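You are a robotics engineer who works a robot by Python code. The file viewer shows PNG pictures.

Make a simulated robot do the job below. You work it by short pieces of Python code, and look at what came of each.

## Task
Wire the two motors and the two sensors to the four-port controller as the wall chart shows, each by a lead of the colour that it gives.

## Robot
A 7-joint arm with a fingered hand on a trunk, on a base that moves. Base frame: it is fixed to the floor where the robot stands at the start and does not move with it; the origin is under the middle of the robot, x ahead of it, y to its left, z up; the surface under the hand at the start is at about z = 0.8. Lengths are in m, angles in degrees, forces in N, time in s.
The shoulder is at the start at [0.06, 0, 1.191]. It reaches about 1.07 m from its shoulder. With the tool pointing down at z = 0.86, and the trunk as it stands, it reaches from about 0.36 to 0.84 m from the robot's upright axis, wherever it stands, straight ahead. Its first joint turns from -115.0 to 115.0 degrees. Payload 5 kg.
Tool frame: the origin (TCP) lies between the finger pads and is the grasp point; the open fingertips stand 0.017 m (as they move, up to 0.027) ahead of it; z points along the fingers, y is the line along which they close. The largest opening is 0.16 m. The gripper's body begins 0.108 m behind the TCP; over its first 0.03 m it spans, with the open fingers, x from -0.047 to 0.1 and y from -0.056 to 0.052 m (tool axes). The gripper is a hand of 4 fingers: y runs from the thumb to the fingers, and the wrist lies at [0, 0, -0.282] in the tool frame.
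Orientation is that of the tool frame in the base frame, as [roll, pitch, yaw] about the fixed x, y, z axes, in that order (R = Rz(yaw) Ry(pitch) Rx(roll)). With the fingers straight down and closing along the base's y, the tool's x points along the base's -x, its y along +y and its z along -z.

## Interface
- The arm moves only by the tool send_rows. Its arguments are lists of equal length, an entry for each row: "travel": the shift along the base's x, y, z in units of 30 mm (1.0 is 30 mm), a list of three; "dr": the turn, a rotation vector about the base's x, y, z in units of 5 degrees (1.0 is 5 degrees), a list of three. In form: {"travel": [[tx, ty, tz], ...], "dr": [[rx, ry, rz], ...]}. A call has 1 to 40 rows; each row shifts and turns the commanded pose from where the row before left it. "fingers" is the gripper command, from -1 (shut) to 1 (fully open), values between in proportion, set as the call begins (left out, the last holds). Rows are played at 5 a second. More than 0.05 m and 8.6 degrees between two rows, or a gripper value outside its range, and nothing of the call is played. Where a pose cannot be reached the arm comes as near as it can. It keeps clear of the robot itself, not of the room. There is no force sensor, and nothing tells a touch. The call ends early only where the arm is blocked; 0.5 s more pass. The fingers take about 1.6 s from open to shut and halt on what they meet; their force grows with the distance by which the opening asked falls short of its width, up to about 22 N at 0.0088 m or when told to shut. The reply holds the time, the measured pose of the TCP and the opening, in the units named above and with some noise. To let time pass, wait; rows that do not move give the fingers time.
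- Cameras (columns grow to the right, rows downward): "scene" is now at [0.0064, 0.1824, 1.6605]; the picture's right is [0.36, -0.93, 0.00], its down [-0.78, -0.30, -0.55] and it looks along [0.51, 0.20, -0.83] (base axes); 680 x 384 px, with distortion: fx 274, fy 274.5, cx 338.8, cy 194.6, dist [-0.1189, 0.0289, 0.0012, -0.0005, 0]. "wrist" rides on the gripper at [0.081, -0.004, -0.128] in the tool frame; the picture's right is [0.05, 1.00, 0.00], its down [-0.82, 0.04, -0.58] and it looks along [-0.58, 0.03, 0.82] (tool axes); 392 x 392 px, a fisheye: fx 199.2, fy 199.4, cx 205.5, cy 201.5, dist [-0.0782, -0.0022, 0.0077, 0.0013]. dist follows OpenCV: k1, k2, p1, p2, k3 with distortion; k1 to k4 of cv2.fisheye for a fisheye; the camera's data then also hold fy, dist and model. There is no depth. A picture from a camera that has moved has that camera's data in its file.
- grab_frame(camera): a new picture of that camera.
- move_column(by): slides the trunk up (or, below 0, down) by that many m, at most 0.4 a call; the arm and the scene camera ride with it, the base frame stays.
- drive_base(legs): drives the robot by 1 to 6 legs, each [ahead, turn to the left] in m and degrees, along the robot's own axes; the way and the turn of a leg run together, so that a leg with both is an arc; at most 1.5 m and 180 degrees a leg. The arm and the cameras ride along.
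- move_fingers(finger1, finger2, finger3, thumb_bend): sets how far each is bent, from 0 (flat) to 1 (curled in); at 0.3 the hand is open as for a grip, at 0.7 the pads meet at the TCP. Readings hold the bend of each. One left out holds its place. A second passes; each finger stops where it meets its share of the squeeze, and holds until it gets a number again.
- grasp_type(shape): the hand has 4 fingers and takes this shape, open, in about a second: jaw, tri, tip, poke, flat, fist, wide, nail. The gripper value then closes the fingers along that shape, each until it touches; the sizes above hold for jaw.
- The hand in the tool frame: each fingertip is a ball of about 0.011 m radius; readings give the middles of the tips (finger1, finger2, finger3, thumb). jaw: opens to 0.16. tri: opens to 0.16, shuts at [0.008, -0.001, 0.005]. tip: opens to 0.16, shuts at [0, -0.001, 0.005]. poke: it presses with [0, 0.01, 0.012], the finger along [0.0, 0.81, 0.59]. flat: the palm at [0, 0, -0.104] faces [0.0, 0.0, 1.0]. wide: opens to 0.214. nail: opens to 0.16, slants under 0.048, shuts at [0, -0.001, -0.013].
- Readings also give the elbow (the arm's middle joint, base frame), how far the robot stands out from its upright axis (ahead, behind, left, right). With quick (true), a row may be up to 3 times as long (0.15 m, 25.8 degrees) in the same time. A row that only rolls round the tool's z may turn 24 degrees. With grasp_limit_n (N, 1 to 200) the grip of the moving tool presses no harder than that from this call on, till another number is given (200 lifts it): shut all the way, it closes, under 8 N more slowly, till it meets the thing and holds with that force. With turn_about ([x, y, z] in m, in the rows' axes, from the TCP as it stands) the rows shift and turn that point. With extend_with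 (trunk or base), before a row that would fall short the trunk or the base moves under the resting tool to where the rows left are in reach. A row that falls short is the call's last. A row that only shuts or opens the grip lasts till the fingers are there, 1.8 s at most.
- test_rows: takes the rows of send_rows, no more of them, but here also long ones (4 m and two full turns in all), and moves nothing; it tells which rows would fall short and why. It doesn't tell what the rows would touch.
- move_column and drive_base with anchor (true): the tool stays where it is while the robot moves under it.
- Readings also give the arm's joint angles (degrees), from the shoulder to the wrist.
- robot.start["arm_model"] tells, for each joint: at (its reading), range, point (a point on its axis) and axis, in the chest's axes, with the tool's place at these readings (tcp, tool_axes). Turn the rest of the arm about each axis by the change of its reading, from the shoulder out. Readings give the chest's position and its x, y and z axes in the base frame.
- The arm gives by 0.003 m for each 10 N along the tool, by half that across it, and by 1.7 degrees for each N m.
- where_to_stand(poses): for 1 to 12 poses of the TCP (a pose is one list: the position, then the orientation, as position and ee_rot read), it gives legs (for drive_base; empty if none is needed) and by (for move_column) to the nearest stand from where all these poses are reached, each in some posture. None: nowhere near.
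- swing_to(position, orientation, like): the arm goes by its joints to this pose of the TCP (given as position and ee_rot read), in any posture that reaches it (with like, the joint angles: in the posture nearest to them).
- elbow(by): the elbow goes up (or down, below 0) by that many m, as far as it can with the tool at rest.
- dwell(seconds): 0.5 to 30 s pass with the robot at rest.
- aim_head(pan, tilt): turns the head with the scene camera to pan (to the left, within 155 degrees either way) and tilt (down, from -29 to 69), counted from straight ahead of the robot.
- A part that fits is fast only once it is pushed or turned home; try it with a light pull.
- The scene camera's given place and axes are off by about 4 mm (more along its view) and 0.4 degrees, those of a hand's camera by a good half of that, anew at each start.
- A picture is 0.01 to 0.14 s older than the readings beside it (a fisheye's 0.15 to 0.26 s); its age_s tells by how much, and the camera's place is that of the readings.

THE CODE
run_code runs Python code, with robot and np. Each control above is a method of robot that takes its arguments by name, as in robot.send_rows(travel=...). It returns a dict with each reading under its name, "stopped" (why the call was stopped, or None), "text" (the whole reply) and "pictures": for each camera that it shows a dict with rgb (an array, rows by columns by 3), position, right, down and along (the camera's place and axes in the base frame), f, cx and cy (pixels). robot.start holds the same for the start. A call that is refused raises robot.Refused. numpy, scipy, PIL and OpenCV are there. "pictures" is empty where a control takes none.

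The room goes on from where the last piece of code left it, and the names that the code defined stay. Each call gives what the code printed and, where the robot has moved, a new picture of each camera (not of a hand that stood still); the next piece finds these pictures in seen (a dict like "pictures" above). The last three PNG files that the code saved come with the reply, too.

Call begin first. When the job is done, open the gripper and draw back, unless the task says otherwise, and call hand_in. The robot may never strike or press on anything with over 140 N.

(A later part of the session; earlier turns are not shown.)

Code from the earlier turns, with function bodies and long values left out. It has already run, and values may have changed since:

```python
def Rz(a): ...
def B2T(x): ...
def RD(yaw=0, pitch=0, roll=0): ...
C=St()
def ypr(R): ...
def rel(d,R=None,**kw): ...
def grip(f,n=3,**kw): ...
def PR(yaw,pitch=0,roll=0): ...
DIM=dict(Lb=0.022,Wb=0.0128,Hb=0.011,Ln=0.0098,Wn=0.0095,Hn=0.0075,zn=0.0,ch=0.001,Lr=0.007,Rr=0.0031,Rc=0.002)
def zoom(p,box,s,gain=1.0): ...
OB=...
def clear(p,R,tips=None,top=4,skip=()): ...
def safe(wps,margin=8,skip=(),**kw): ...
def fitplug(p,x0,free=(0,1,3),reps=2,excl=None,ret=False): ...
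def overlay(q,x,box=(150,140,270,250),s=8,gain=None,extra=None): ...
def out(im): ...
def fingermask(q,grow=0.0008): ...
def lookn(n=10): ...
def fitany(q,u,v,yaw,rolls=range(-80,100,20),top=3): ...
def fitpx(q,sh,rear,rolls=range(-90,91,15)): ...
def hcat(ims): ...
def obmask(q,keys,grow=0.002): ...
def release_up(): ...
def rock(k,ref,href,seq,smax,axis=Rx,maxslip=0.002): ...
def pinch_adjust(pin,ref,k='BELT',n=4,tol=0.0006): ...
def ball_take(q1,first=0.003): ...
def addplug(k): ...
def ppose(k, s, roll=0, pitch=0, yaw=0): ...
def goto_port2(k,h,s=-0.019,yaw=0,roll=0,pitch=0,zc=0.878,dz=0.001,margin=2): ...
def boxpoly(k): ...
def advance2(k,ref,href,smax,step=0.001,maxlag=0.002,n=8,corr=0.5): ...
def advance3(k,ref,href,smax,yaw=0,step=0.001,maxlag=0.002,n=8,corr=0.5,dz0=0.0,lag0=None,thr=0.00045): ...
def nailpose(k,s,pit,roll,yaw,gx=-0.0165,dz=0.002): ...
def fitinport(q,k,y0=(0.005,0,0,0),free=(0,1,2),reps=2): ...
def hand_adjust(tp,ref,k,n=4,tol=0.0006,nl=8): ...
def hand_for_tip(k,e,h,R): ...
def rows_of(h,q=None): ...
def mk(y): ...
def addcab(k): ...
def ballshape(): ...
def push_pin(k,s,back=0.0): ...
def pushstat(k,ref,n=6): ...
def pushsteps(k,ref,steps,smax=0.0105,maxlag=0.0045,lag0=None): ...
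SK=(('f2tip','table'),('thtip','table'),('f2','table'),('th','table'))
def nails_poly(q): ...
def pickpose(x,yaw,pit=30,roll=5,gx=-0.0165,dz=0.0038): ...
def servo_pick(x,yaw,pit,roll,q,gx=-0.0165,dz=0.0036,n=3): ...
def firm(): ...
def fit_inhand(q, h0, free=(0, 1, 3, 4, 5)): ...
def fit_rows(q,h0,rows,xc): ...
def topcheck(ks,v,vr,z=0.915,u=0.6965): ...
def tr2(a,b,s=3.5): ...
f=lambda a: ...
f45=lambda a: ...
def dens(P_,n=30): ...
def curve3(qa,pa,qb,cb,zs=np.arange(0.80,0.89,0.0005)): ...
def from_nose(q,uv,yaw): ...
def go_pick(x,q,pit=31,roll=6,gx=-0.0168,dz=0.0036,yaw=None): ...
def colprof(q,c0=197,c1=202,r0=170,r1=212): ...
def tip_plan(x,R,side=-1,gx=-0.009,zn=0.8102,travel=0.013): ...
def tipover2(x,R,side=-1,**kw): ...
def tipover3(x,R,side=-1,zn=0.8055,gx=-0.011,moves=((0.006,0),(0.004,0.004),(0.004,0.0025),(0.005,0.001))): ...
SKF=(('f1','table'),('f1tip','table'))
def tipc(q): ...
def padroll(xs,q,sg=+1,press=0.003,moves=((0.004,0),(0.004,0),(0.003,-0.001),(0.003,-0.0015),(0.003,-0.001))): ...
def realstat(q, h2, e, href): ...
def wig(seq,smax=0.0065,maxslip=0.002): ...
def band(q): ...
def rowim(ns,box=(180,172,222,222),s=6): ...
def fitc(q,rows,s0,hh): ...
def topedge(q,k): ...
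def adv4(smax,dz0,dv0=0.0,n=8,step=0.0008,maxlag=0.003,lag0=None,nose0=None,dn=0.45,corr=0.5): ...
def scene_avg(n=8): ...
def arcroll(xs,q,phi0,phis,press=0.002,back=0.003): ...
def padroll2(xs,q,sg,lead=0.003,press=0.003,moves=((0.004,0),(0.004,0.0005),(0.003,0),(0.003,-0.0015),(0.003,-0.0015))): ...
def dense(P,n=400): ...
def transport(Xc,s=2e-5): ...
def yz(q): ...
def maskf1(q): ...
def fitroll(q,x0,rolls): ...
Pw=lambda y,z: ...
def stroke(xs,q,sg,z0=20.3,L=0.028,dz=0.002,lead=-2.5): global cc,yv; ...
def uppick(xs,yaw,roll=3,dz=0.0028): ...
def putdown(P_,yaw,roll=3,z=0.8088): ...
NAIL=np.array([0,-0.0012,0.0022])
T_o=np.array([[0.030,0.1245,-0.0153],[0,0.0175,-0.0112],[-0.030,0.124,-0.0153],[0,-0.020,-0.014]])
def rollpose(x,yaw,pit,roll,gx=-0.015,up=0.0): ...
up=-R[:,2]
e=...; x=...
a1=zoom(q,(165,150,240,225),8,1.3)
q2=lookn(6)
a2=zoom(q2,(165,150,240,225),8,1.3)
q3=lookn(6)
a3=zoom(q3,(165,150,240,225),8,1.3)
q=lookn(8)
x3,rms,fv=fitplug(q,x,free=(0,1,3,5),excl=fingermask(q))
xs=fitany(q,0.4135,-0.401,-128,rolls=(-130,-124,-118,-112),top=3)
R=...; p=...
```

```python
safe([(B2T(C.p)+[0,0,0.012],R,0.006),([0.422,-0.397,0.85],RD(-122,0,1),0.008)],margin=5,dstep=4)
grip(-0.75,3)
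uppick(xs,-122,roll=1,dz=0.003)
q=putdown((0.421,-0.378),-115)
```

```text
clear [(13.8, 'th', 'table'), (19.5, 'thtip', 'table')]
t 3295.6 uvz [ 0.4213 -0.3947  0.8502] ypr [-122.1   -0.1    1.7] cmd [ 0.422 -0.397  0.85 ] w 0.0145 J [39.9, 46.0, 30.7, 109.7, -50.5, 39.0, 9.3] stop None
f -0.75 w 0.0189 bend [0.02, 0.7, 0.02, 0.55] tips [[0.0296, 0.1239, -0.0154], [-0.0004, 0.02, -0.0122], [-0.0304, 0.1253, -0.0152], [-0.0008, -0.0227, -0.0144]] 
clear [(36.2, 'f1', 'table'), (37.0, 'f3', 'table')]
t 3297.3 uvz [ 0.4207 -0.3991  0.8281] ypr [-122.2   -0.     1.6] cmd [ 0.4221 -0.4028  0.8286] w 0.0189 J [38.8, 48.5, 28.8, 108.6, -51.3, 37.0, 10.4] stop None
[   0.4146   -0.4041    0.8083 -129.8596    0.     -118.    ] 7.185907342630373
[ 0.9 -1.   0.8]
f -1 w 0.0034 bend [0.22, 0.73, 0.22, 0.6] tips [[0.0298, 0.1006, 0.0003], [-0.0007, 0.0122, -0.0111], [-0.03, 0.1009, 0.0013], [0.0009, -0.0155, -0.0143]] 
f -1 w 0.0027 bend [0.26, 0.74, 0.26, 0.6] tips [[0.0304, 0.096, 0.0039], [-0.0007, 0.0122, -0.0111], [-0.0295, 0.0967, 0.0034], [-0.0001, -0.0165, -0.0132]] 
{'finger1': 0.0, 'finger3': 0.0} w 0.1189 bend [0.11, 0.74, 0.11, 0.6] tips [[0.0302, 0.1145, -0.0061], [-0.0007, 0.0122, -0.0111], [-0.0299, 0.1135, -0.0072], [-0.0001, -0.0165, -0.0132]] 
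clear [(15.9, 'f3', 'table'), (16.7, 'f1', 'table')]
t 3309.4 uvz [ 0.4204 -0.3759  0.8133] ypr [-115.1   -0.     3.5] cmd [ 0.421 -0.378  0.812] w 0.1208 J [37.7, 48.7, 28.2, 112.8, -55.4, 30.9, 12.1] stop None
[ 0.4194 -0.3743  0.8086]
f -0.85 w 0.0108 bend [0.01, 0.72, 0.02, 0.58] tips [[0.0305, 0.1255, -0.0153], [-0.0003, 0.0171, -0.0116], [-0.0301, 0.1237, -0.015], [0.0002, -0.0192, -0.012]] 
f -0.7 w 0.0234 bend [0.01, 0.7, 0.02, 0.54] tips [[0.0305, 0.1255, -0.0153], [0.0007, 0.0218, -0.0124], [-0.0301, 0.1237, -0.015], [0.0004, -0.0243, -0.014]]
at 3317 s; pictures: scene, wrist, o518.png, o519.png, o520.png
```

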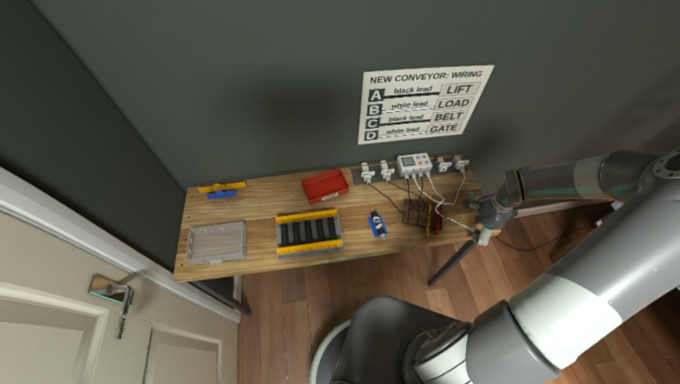

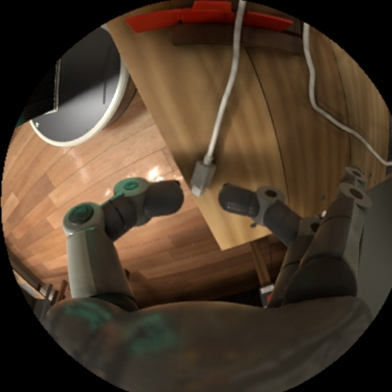

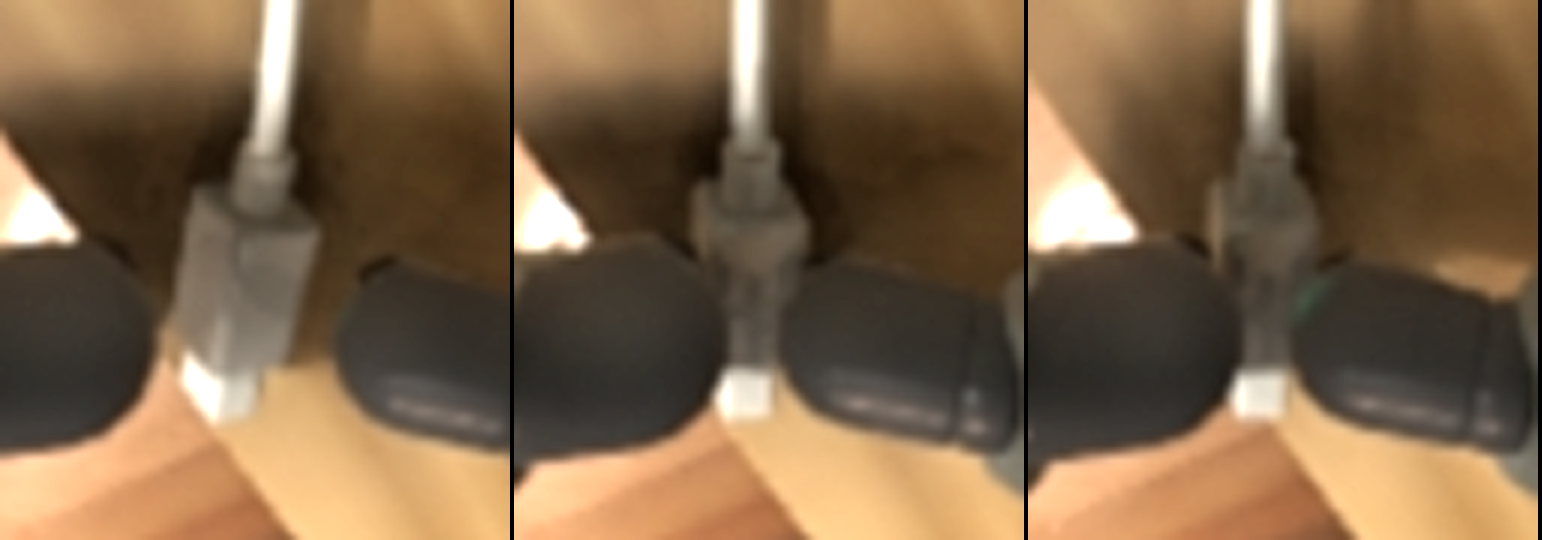

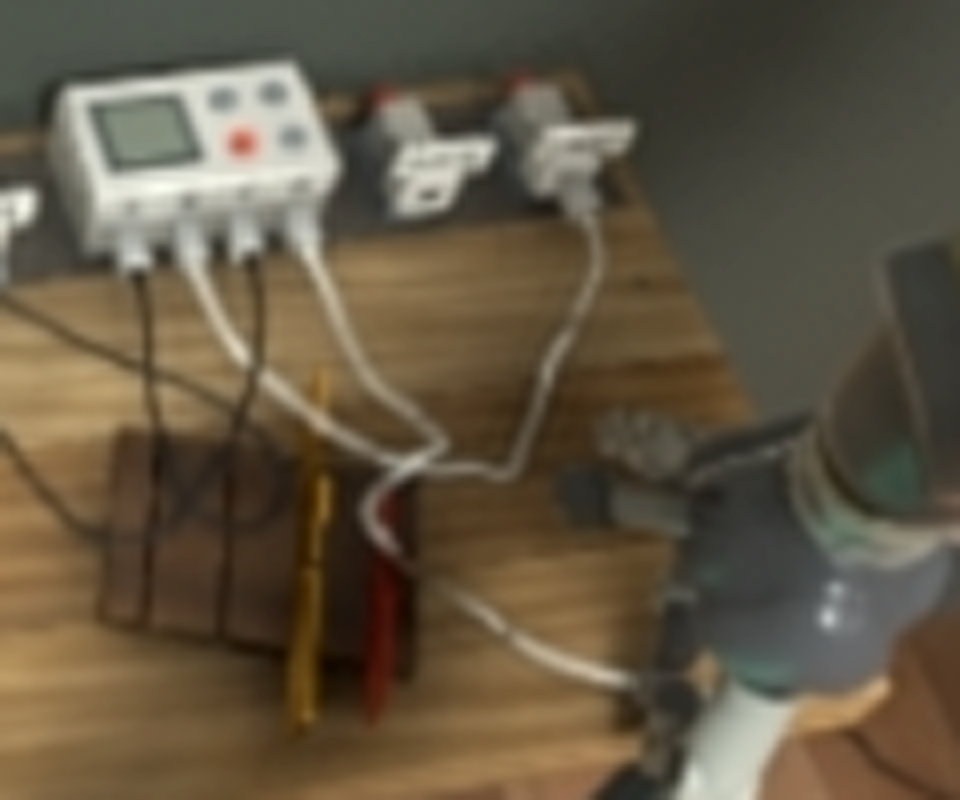

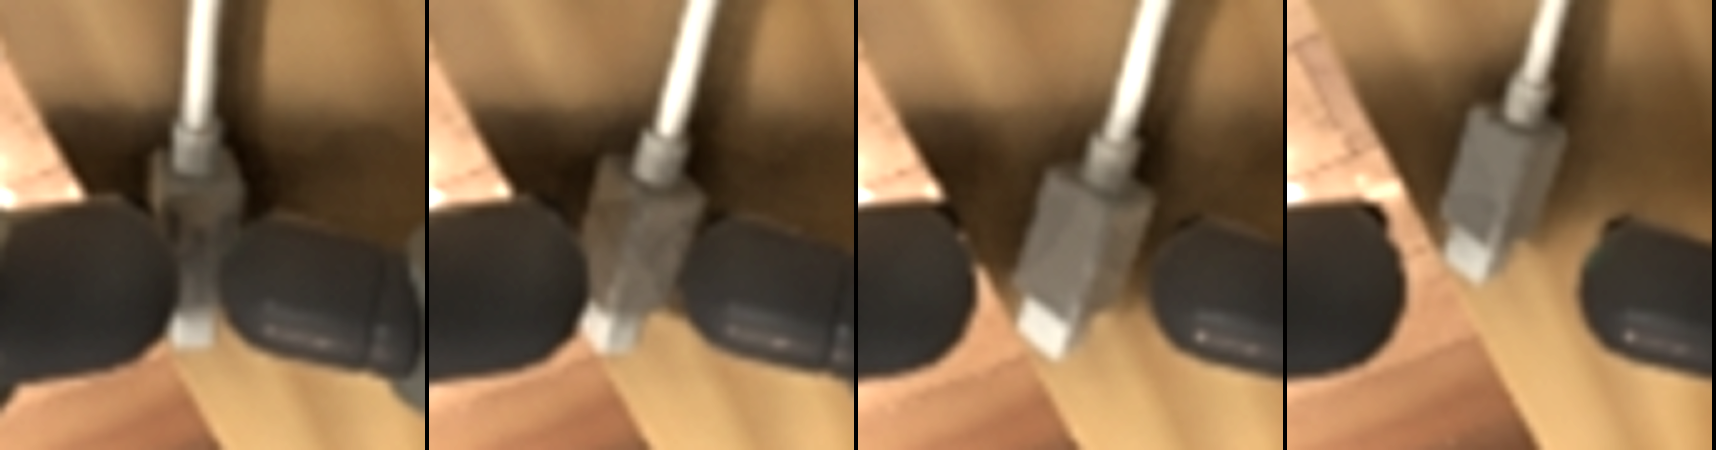

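```python
q=lookn(8); xs=fitpx(q,(199,186),(205,166),rolls=(-180,-170,-160,-150,-140,-130))
x3,rms,fv=fitplug(q,xs,free=(0,1,3,5),excl=fingermask(q)); print(x3,rms)
out(overlay(q,xs,box=(170,140,230,205),s=12))
```

```text
7.3 [   0.4149   -0.384     0.8084 -127.9489    0.     -140.    ]
7.4 [   0.4145   -0.3838    0.808  -128.9125    0.     -150.    ]
7.8 [   0.415    -0.384     0.8085 -127.6169    0.     -130.    ]
[   0.4148   -0.3839    0.8084 -128.1984    0.     -143.1633] 7.207520246303547
at 3318 s; pictures: scene, wrist, o521.png
```

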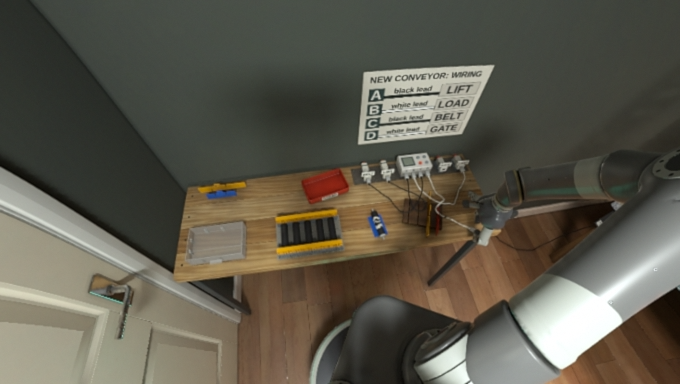

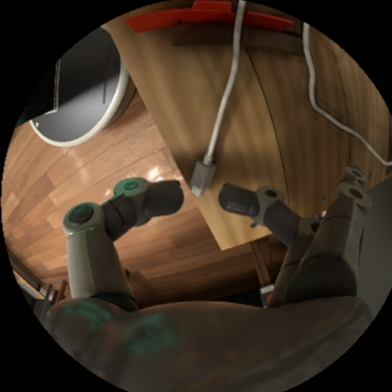

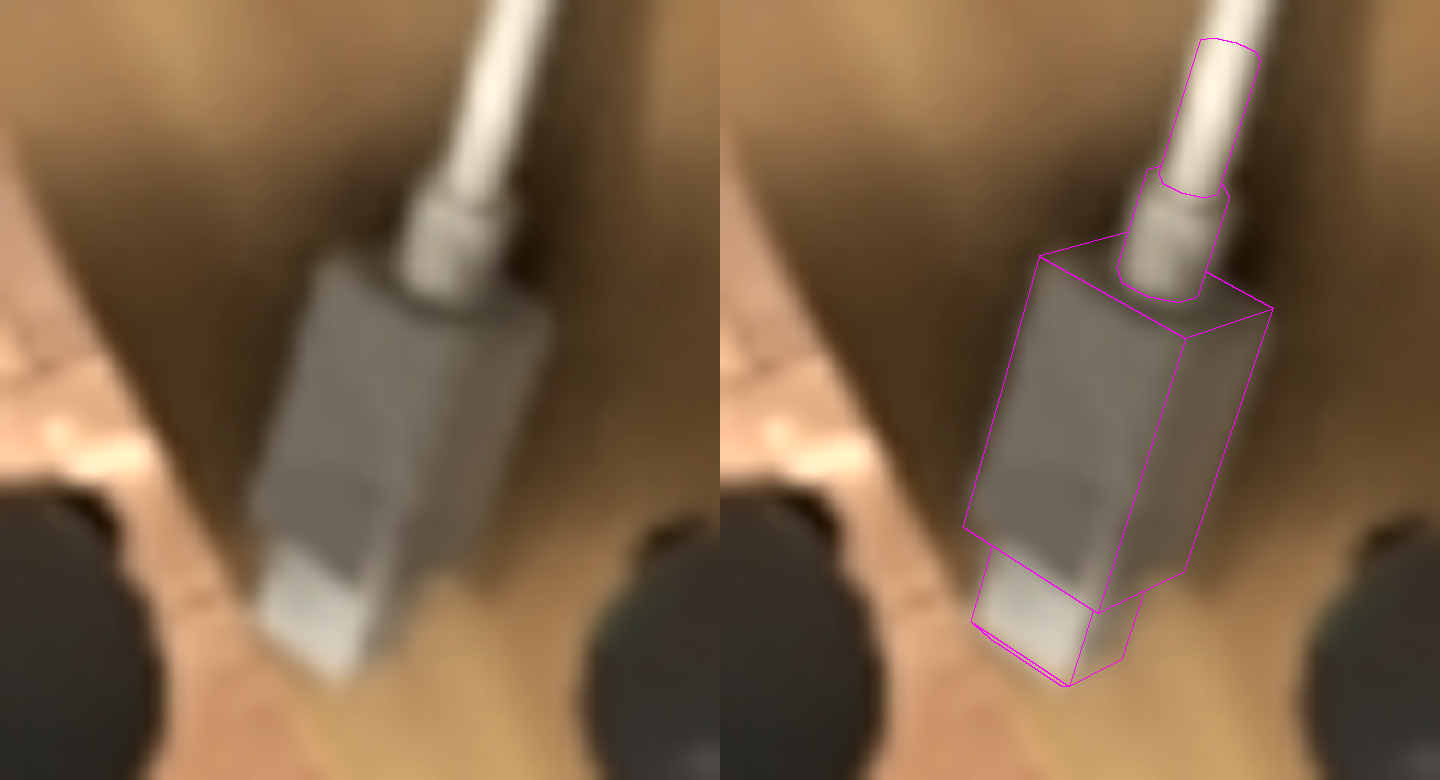

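```python
import inspect
print(DIM); print(SK); print(SKF); print({k:(np.round(c,3),np.round(h,3),y) for k,(c,h,y) in OB.items()})
q=lookn(8)
print(q['hand'])
out(zoom(q,(0,0,392,392),2,1.2))
out(zoom(scene_avg(4),(330,80,560,260),5,1.2))
```

```text
{'Lb': 0.022, 'Wb': 0.0126, 'Hb': 0.0108, 'Ln': 0.0093, 'Wn': 0.0095, 'Hn': 0.0066, 'zn': 0.0, 'ch': 0.0012, 'Lr': 0.0076, 'Rr': 0.0028, 'Rc': 0.002}
(('f2tip', 'table'), ('thtip', 'table'), ('f2', 'table'), ('th', 'table'))
(('f1', 'table'), ('f1tip', 'table'))
{'table': (array([0.588, 0.082, 0.785]), array([0.184, 0.568, 0.015]), 0.0), 'wall': (array([0.886, 0.   , 1.25 ]), array([0.114, 2.   , 1.25 ]), 0.0), 'wallL': (array([0.   , 0.828, 1.25 ]), array([1.   , 0.172, 1.25 ]), 0.0), 'ctrl': (array([ 0.712, -0.236,  0.835]), array([0.034, 0.06 , 0.035]), 0.0), 'plate': (array([ 0.719, -0.239,  0.802]), array([0.041, 0.239, 0.002]), 0.0), 'yellow': (array([ 0.508, -0.227,  0.819]), array([0.09 , 0.003, 0.019]), np.float64(157.84455312766494)), 'ytab': (array([ 0.515, -0.23 ,  0.825]), array([0.027, 0.004, 0.025]), np.float64(158.1985905136482)), 'red': (array([ 0.475, -0.254,  0.818]), array([0.058, 0.003, 0.018]), np.float64(157.64680231301062)), 'rtab': (array([ 0.475, -0.254,  0.824]), array([0.016, 0.004, 0.024]), np.float64(158.19859051364818)), 'rack': (array([ 0.516, -0.211,  0.808]), array([0.07 , 0.049, 0.008]), np.float64(68.04559814158262)), 'roller': (array([ 0.498, -0.044,  0.818]), array([0.058, 0.013, 0.018]), np.float64(-174.0428688852918)), 'conv': (array([0.494, 0.19 , 0.828]), array([0.069, 0.11 , 0.028]), 0.0), 'clear': (array([0.51 , 0.506, 0.82 ]), array([0.065, 0.098, 0.02 ]), 0.0), 'gauges': (array([0.707, 0.503, 0.824]), array([0.005, 0.057, 0.024]), 0.0), 'LOAD': (array([ 0.721, -0.425,  0.828]),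 array([0.044, 0.014, 0.028]), 0.0), 'LOADlab': (array([ 0.681, -0.425,  0.861]), array([0.004, 0.025, 0.011]), 0.0), 'GATE': (array([ 0.721, -0.35 ,  0.828]), array([0.044, 0.014, 0.028]), 0.0), 'GATElab': (array([ 0.682, -0.35 ,  0.861]), array([0.004, 0.025, 0.011]), 0.0), 'LIFT': (array([ 0.722, -0.121,  0.828]), array([0.043, 0.014, 0.028]), 0.0), 'LIFTlab': (array([ 0.683, -0.121,  0.861]), array([0.004, 0.025, 0.011]), 0.0), 'BELT': (array([ 0.722, -0.046,  0.828]), array([0.043, 0.014, 0.028]), 0.0), 'BELTlab': (array([ 0.684, -0.046,  0.861]), array([0.004, 0.025, 0.011]), 0.0), 'rollerb': (array([ 0.5  , -0.046,  0.806]), array([0.04 , 0.026, 0.006]), np.float64(-174.28940686250036)), 'gauges2': (array([0.742, 0.502, 0.824]), array([0.006, 0.092, 0.024]), 0.0), 'trayN': (array([0.635, 0.104, 0.815]), array([0.078, 0.002, 0.015]), np.float64(102.96708398312128)), 'trayR': (array([0.698, 0.037, 0.815]), array([0.047, 0.002, 0.015]), np.float64(10.954062643398338)), 'trayF': (array([0.728, 0.122, 0.815]), array([0.078, 0.002, 0.015]), np.float64(102.2491234197558)), 'trayL': (array([0.664, 0.189, 0.815]), array([0.048, 0.002, 0.015]), np.float64(10.728859298010063)), 'plugA': (array([ 0.668, -0.195,  0.836]), array([0.011, 0.006, 0.005]), 0.0), 'plugLIFT': (array([ 0.668, -0.121,  0.836]), array([0.011, 0.006, 0.005]), 0.0), 'cabA': (array([ 0.645, -0.195,  0.836]), array([0.012, 0.002, 0.002]), 0.0), 'cabLIFT': (array([ 0.645, -0.121,  0.836]), array([0.012, 0.002, 0.002]), 0.0), 'plugB': (array([ 0.667, -0.223,  0.836]), array([0.011, 0.006, 0.005]), 0.0), 'cabB': (array([ 0.644, -0.223,  0.836]), array([0.012, 0.002, 0.002]), 0.0), 'plugLOAD': (array([ 0.666, -0.427,  0.836]), array([0.011, 0.006, 0.005]), 0.0), 'cabLOAD': (array([ 0.643, -0.427,  0.836]), array([0.012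, 0.002, 0.002]), 0.0), 'plugC': (array([ 0.667, -0.251,  0.836]), array([0.011, 0.006, 0.005]), 0.0), 'cabC': (array([ 0.644, -0.251,  0.836]), array([0.012, 0.002, 0.002]), 0.0), 'plugBELT': (array([ 0.668, -0.047,  0.836]), array([0.011, 0.006, 0.005]), 0.0), 'cabBELT': (array([ 0.645, -0.047,  0.836]), array([0.012, 0.002, 0.002]), 0.0), 'cb0': (array([ 0.625, -0.228,  0.826]), array([0.016, 0.003, 0.014]), np.float64(-156.57130719125465)), 'cb1': (array([ 0.592, -0.246,  0.826]), array([0.021, 0.003, 0.014]), np.float64(-146.6893691754392)), 'cb2': (array([ 0.562, -0.274,  0.826]), array([0.02 , 0.003, 0.014]), np.float64(-127.99873244250459)), 'cb3': (array([ 0.544, -0.312,  0.826]), array([0.023, 0.003, 0.014]), np.float64(-104.93141717813755)), 'cb4': (array([ 0.554, -0.35 ,  0.826]), array([0.022, 0.003, 0.014]), np.float64(-43.15238973400545)), 'cb5': (array([ 0.59 , -0.38 ,  0.826]), array([0.025, 0.003, 0.014]), np.float64(-36.86989764584402)), 'cb6': (array([ 0.628, -0.41 ,  0.826]), array([0.023, 0.003, 0.014]), np.float64(-40.601294645004415)), 'plugD': (array([ 0.667, -0.279,  0.836]), array([0.011, 0.006, 0.005]), 0.0), 'cabD': (array([ 0.644, -0.279,  0.836]), array([0.012, 0.002, 0.002]), 0.0)}
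(array([ 0.4194, -0.3752,  0.829 ]), array([[ 0.4234,  0.9042,  0.0562],
       [ 0.906 , -0.4226, -0.0255],
       [ 0.0007,  0.0617, -0.9981]]))
at 3318 s; pictures: scene, wrist, o522.png, o523.png
```

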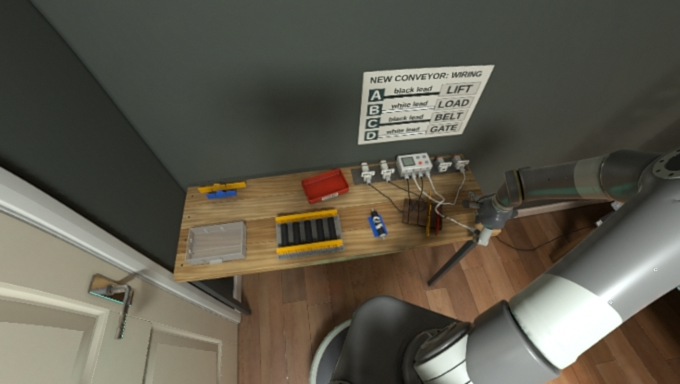

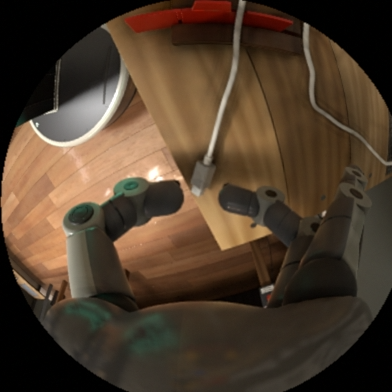

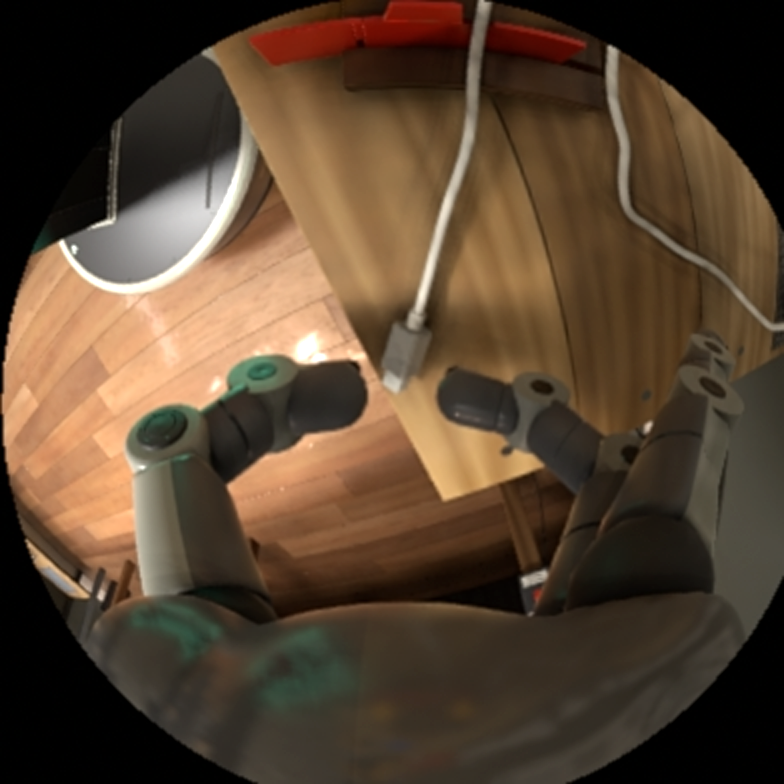

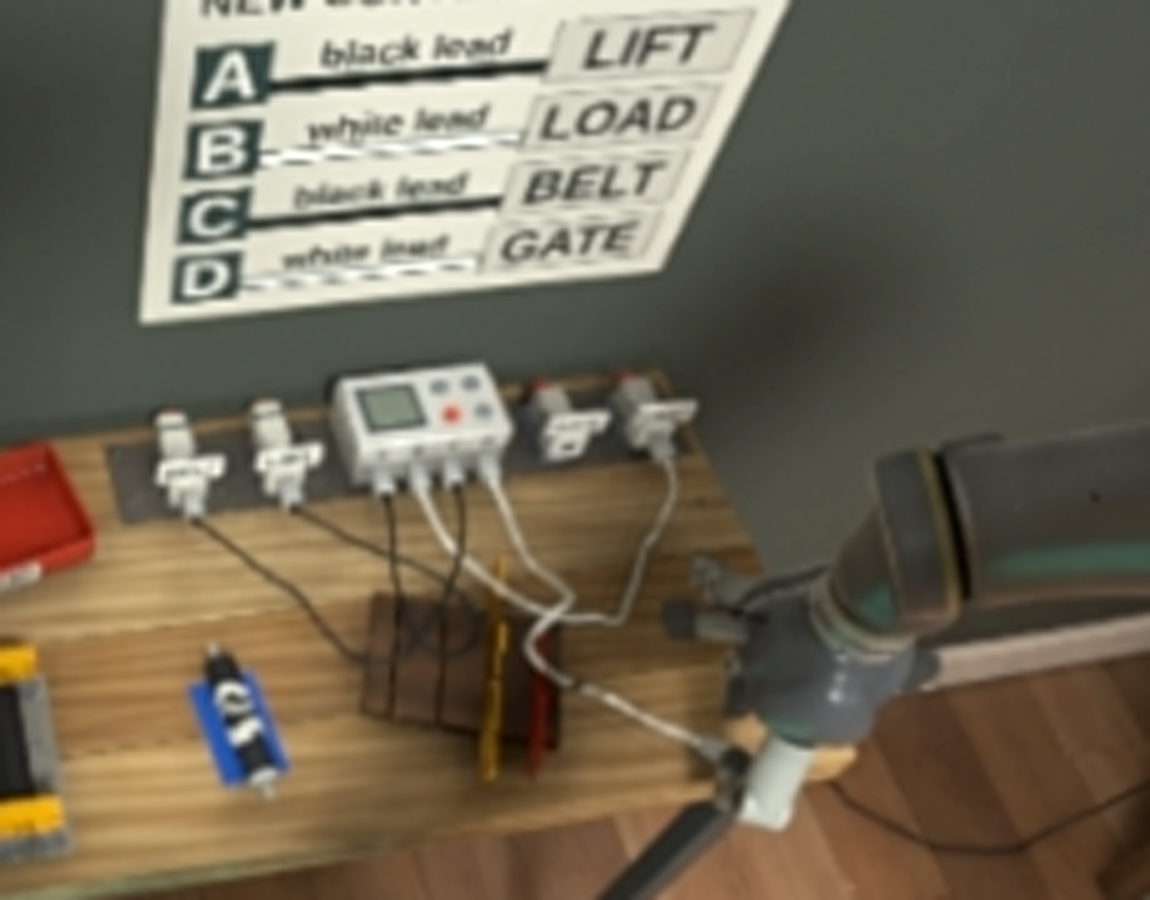

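```python
x0=np.array([0.4148,-0.3839,0.8084,-128,0,-143.])
x,rms,fv=fitplug(q,x0,free=(0,1,3,5),excl=fingermask(q)); print(np.round(x,4),rms)
x2,rms2,fv2=fitplug(q,x,free=(0,1,3,4,5),excl=fingermask(q)); print(np.round(x2,4),rms2)
for yaw in (-128,-118,-110):
  for pit in (20,28):
    for roll in (10,15,20,25):
        p,R=rollpose(x,yaw,pit,roll,gx=-0.0155,up=-0.001)
        print(yaw,pit,roll,np.round(p,4),clear(p,R,tips=T_o,top=4))
out(zoom(q,(160,130,250,230),9,1.3))
```

```text
[   0.4148   -0.3839    0.8084 -128.29      0.     -142.1759] 7.236165737195387
[   0.4148   -0.3839    0.8084 -128.2626   -0.4308 -143.2824] 7.203681991488874
-128 20 10 [ 0.4254 -0.372   0.8097] [(5.2, 'thtip', 'table'), (7.8, 'th', 'table'), (8.5, 'f2tip', 'table'), (16.8, 'f2', 'table')]
-128 20 15 [ 0.4253 -0.3719  0.8098] [(4.3, 'thtip', 'table'), (5.3, 'th', 'table'), (9.6, 'f2tip', 'table'), (18.8, 'f2', 'table')]
-128 20 20 [ 0.4252 -0.3718  0.8099] [(2.6, 'th', 'table'), (3.4, 'thtip', 'table'), (10.6, 'f2tip', 'table'), (20.6, 'f2', 'table')]
-128 20 25 [ 0.4251 -0.3718  0.8099] [(-0.1, 'th', 'table'), (1.4, 'thtip', 'table'), (11.6, 'f2tip', 'table'), (19.1, 'cam', 'rtab')]
-128 28 10 [ 0.4255 -0.3719  0.8097] [(5.3, 'thtip', 'table'), (6.8, 'th', 'table'), (8.6, 'f2tip', 'table'), (11.1, 'cam', 'rtab')]
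-128 28 15 [ 0.4254 -0.3718  0.8097] [(4.3, 'th', 'table'), (4.3, 'thtip', 'table'), (9.3, 'cam', 'rtab'), (9.6, 'f2tip', 'table')]
-128 28 20 [ 0.4253 -0.3717  0.8098] [(1.7, 'th', 'table'), (2.6, 'thtip', 'table'), (7.1, 'cam', 'rtab'), (10.7, 'f2tip', 'table')]
-128 28 25 [ 0.4252 -0.3717  0.8099] [(-1.5, 'th', 'table'), (0.6, 'thtip', 'table'), (4.6, 'cam', 'rtab'), (8.5, 'cam', 'ytab')]
-118 20 10 [ 0.4254 -0.3718  0.8097] [(5.2, 'thtip', 'table'), (7.9, 'th', 'table'), (8.5, 'f2tip', 'table'), (16.8, 'f2', 'table')]
-118 20 15 [ 0.4253 -0.3718  0.8098] [(4.3, 'thtip', 'table'), (5.5, 'th', 'table'), (9.6, 'f2tip', 'table'), (18.8, 'f2', 'table')]
-118 20 20 [ 0.4252 -0.3717  0.8099] [(3.0, 'th', 'table'), (3.4, 'thtip', 'table'), (10.6, 'f2tip', 'table'), (20.6, 'f2', 'table')]
-118 20 25 [ 0.4251 -0.3716  0.8099] [(0.5, 'th', 'table'), (1.4, 'thtip', 'table'), (11.6, 'f2tip', 'table'), (22.3, 'f2', 'table')]
-118 28 10 [ 0.4255 -0.3717  0.8097] [(5.3, 'thtip', 'table'), (6.9, 'th', 'table'), (8.6, 'f2tip', 'table'), (11.2, 'cam', 'rtab')]
-118 28 15 [ 0.4254 -0.3716  0.8097] [(4.3, 'th', 'table'), (4.3, 'thtip', 'table'), (9.2, 'cam', 'rtab'), (9.6, 'f2tip', 'table')]
-118 28 20 [ 0.4253 -0.3716  0.8098] [(1.8, 'th', 'table'), (2.6, 'thtip', 'table'), (7.3, 'cam', 'rtab'), (10.7, 'f2tip', 'table')]
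-118 28 25 [ 0.4252 -0.3715  0.8099] [(-0.8, 'th', 'table'), (0.6, 'thtip', 'table'), (6.4, 'cam', 'rtab'), (11.7, 'f2tip', 'table')]
-110 20 10 [ 0.4254 -0.3717  0.8097] [(5.2, 'thtip', 'table'), (8.3, 'th', 'table'), (8.5, 'f2tip', 'table'), (11.8, 'f1', 'cb4')]
-110 20 15 [ 0.4253 -0.3716  0.8098] [(4.3, 'thtip', 'table'), (6.0, 'th', 'table'), (9.6, 'f2tip', 'table'), (14.0, 'f1', 'cb4')]
-110 20 20 [ 0.4252 -0.3716  0.8099] [(3.4, 'thtip', 'table'), (3.7, 'th', 'table'), (10.6, 'f2tip', 'table'), (19.6, 'f1', 'cb4')]
-110 20 25 [ 0.4251 -0.3715  0.8099] [(1.4, 'th', 'table'), (1.4, 'thtip', 'table'), (11.6, 'f2tip', 'table'), (22.3, 'f2', 'table')]
-110 28 10 [ 0.4255 -0.3715  0.8097] [(5.3, 'thtip', 'table'), (7.1, 'th', 'table'), (8.6, 'f2tip', 'table'), (8.9, 'f1', 'cb4')]
-110 28 15 [ 0.4254 -0.3715  0.8097] [(4.3, 'thtip', 'table'), (4.8, 'th', 'table'), (9.6, 'f2tip', 'table'), (12.2, 'f1', 'cb4')]
-110 28 20 [ 0.4253 -0.3714  0.8098] [(2.4, 'th', 'table'), (2.6, 'thtip', 'table'), (10.7, 'f2tip', 'table'), (13.4, 'cam', 'rtab')]
-110 28 25 [ 0.4251 -0.3714  0.8099] [(0.1, 'th', 'table'), (0.6, 'thtip', 'table'), (11.7, 'f2tip', 'table'), (13.6, 'cam', 'rtab')]
at 3318 s; pictures: o524.png
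```

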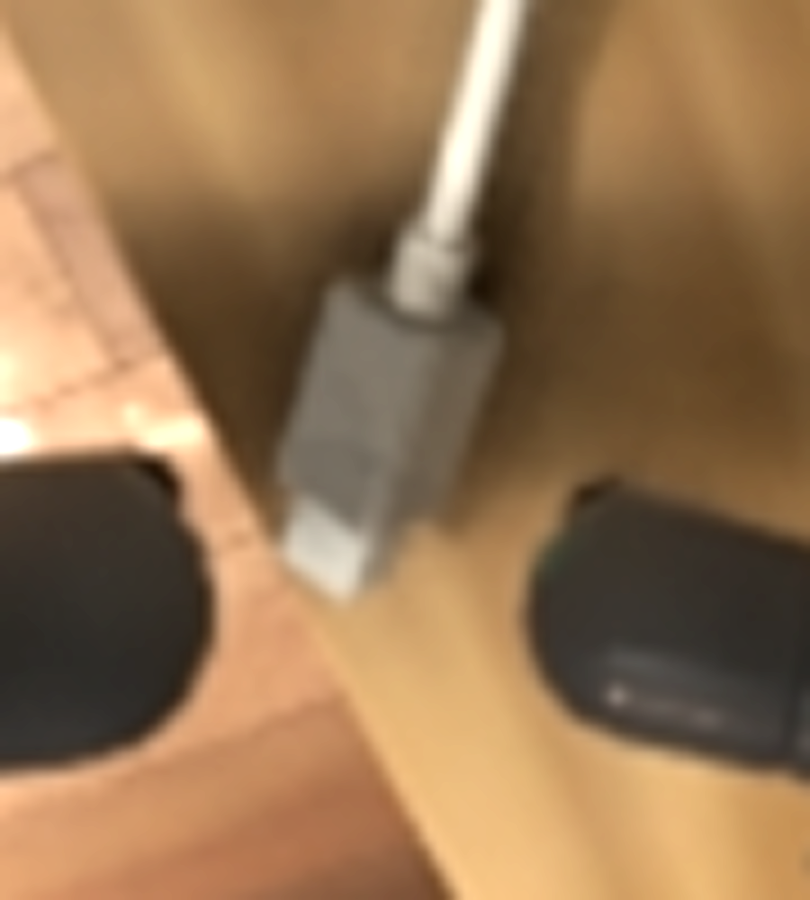

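```python
YW,PT,RL=-120,26,20
p,R=rollpose(x,YW,PT,RL,gx=-0.0155,up=-0.001)
print(clear(p,R,tips=T_o,top=5))
grip(-0.81,3)
pre=p-R[:,2]*0.022
safe([([0.420,-0.376,0.84],None,0.01),(pre+[0,0,0.01],R,0.01),(pre,R,0.005)],margin=5,dstep=4)
q=lookn(8)
x,rms,fv=fitplug(q,x,free=(0,1,3,5),excl=fingermask(q)); print(np.round(x,4),rms)
print(np.round(q['hand'][0]-pre,4), ypr(q['hand'][1]) if True else '')
out(overlay(q,x,(150,130,250,240),6))
```

```text
[(2.0, 'th', 'table'), (2.8, 'thtip', 'table'), (10.6, 'f2tip', 'table'), (10.8, 'cam', 'rtab'), (20.0, 'f2', 'table')]
f -0.81 w 0.0148 bend [0.02, 0.71, 0.02, 0.57] tips [[0.0305, 0.1255, -0.0153], [0.0, 0.0182, -0.0116], [-0.0301, 0.1237, -0.015], [0.0006, -0.0194, -0.014]] 
clear [(20.5, 'th', 'table'), (21.3, 'thtip', 'table')]
t 3322.6 uvz [ 0.4218 -0.3573  0.8295] ypr [-119.6   26.2   20.6] cmd [ 0.4242 -0.3599  0.8284] w 0.015 J [-13.5, 43.4, -10.2, 127.8, -115.5, 26.3, 111.8] stop None
[   0.4145   -0.3858    0.8084 -128.7829    0.     -136.6302] 11.615513660310981
[-0.0029  0.003   0.0014] [-119.5333   26.2326   20.509 ]
at 3323 s; pictures: scene, wrist, o525.png
```

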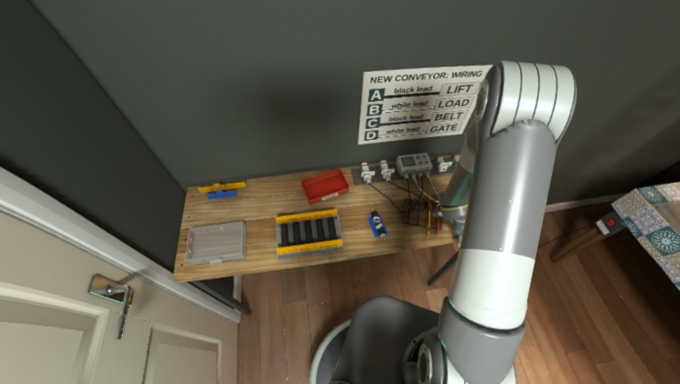

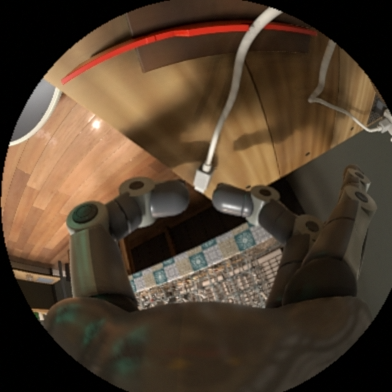

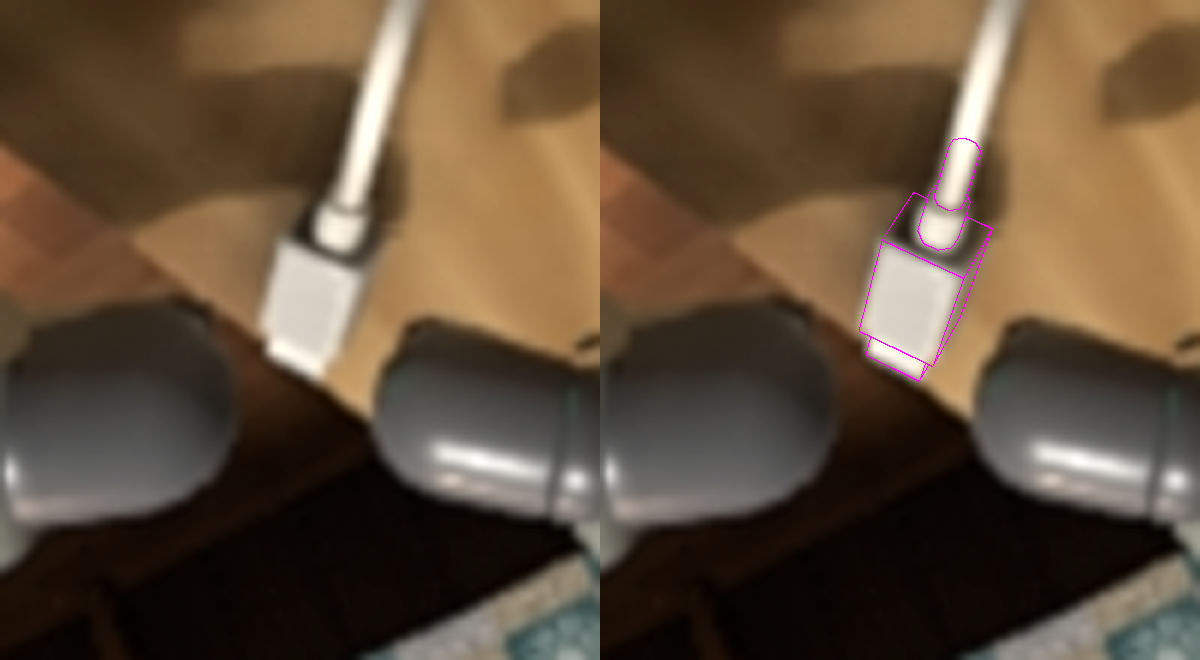

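```python
xa,rmsa,_=fitplug(q,x,free=(0,1,2,3,5),excl=fingermask(q)); print('zfree',np.round(xa,4),rmsa)
qA=q
p,R=rollpose(x,YW,PT,RL,gx=-0.0155,up=-0.001)
tgt=p-R[:,2]*0.012
rel(tgt-q['hand'][0],step=0.003,verbose=False); q=lookn(8)
x,rms,fv=fitplug(q,x,free=(0,1,3,5),excl=fingermask(q)); print(np.round(x,4),rms)
xa,rmsa,_=fitplug(q,x,free=(0,1,2,3,5),excl=fingermask(q)); print('zfree',np.round(xa,4),rmsa)
p,R=rollpose(x,YW,PT,RL,gx=-0.0155,up=-0.001)
print('err in hand frame',np.round(q['hand'][1].T@(p-q['hand'][0])*1e3,1))
out(overlay(q,x,(150,130,250,240),6))
```

```text
zfree [   0.4124   -0.3927    0.8037 -129.5751    0.     -137.797 ] 10.794780812930835
[   0.4149   -0.3857    0.8084 -128.5311    0.     -143.4023] 16.417537420163335
zfree [   0.4121   -0.3939    0.803  -129.6202    0.     -142.6685] 15.46133950317791
err in hand frame [-0.7  0.2 10.9]
at 3325 s; pictures: scene, wrist, o526.png
```

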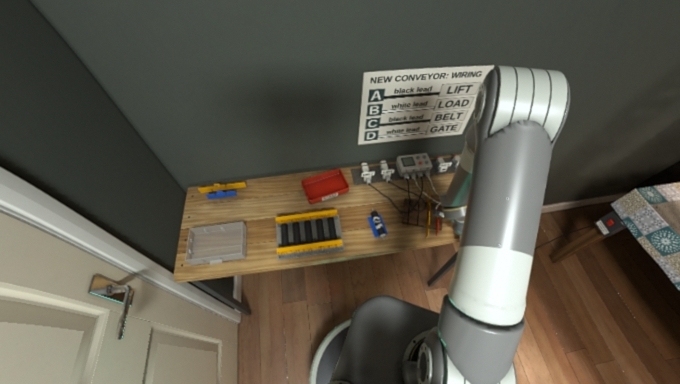

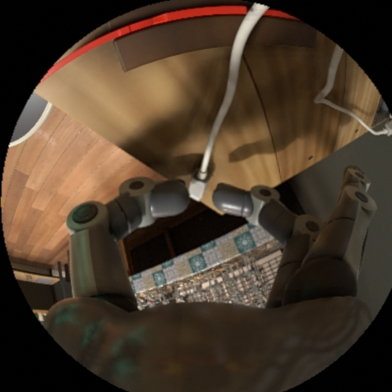

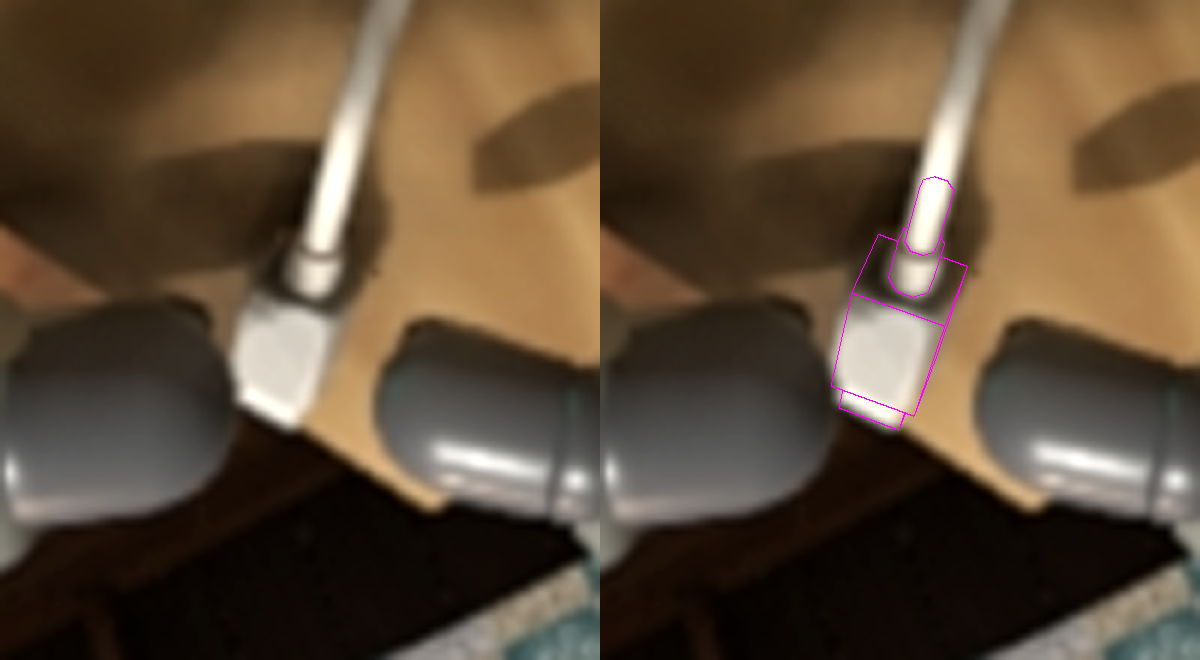

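```python
ims=[]
for d in (0.005,0.002,0.0):
    p,R=rollpose(x,YW,PT,RL,gx=-0.0155,up=-0.001)
    tgt=p-R[:,2]*d
    rel(tgt-q['hand'][0],step=0.002,verbose=False); q=lookn(6)
    xn,rms,fv=fitplug(q,x,free=(0,1),excl=fingermask(q)); print(np.round(xn,4),round(rms,1))
    print('err in hand frame',np.round(q['hand'][1].T@(p-q['hand'][0])*1e3,1),'lag',np.round((q['hand'][0]-B2T(C.p))*1e3,1),np.round(ypr(q['hand'][1]),1),C.last['fingertips'][1],C.last['fingertips'][3])
    ims.append(zoom(q,(160,145,245,230),6,1.3))
out(hcat(ims))
```

```text
[   0.4151   -0.3863    0.8084 -128.5311    0.     -143.4023] 19.4
err in hand frame [-0.8 -1.4  6.4] lag [-0.8  3.9  1.4] [-119.5   26.2   20.6] [0.0, 0.0182, -0.0116] [0.0006, -0.0194, -0.014]
[   0.4147   -0.3849    0.8084 -128.5311    0.     -143.4023] 16.9
err in hand frame [-0.6  0.7  2.5] lag [-1.   4.9  1.3] [-119.5   26.2   20.6] [0.0, 0.0182, -0.0116] [0.0006, -0.0194, -0.014]
[   0.4131   -0.3867    0.8084 -128.5311    0.     -143.4023] 17.7
err in hand frame [1.4 1.2 0.2] lag [-2.8  4.6  1.7] [-119.5   26.3   20.7] [0.0, 0.0182, -0.0116] [0.0006, -0.0194, -0.014]
at 3329 s; pictures: scene, wrist, o527.png
```

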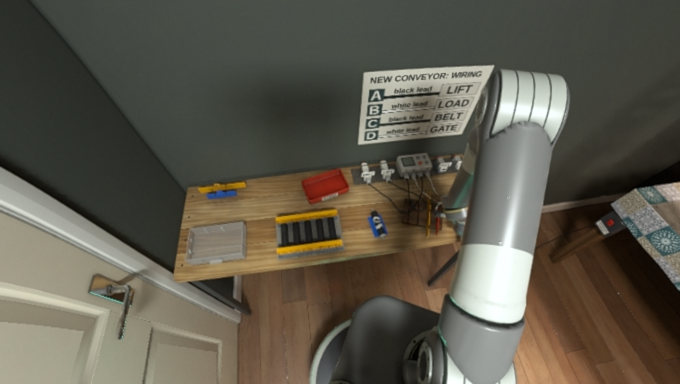

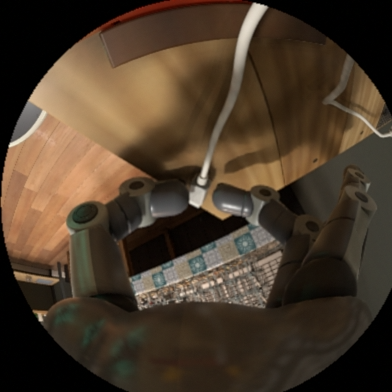

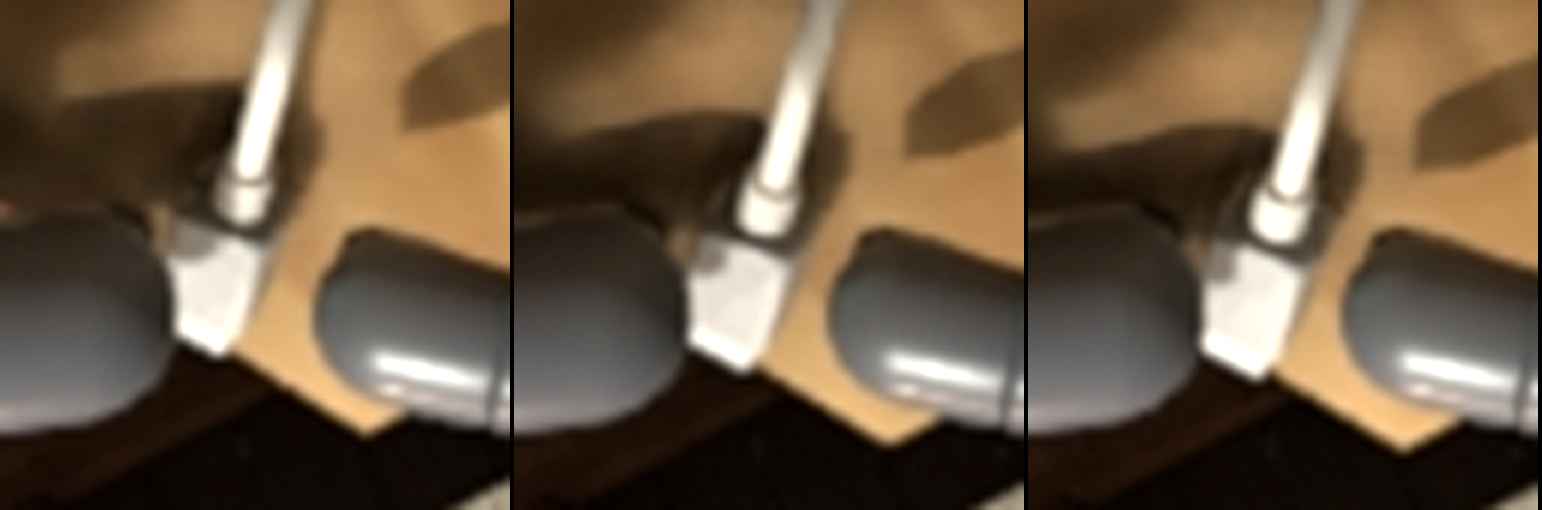

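```python
q=lookn(12)
xn,rms,fv=fitplug(q,x,free=(0,1),excl=fingermask(q)); print(np.round(xn,4),round(rms,1))
p,R=rollpose(xn,YW,PT,RL,gx=-0.0155,up=-0.001)
print('err in hand frame',np.round(q['hand'][1].T@(p-q['hand'][0])*1e3,1),'hand',q['hand'][0],'cmd',B2T(C.p))
ph,Rh=q['hand']
ln=np.array([ph+Rh@(NAIL+[0,-0.008,0]),ph+Rh@(NAIL+[0,0.008,0])])
c=xn[:3]+Rz(xn[3])@[-0.0155,0,0]
ln2=np.array([c+PR(*xn[3:6])@[0,-0.0063,0],c+PR(*xn[3:6])@[0,0.0063,0]])
out(overlay(q,xn,(165,150,240,220),10,extra=[ln,ln2]))
```

```text
[   0.4131   -0.3867    0.8084 -128.5311    0.     -143.4023] 17.6
err in hand frame [-0.3  0.2  0.7] hand [ 0.4237 -0.3738  0.8102] cmd [ 0.4266 -0.3784  0.8086]
at 3329 s; pictures: scene, wrist, o528.png
```

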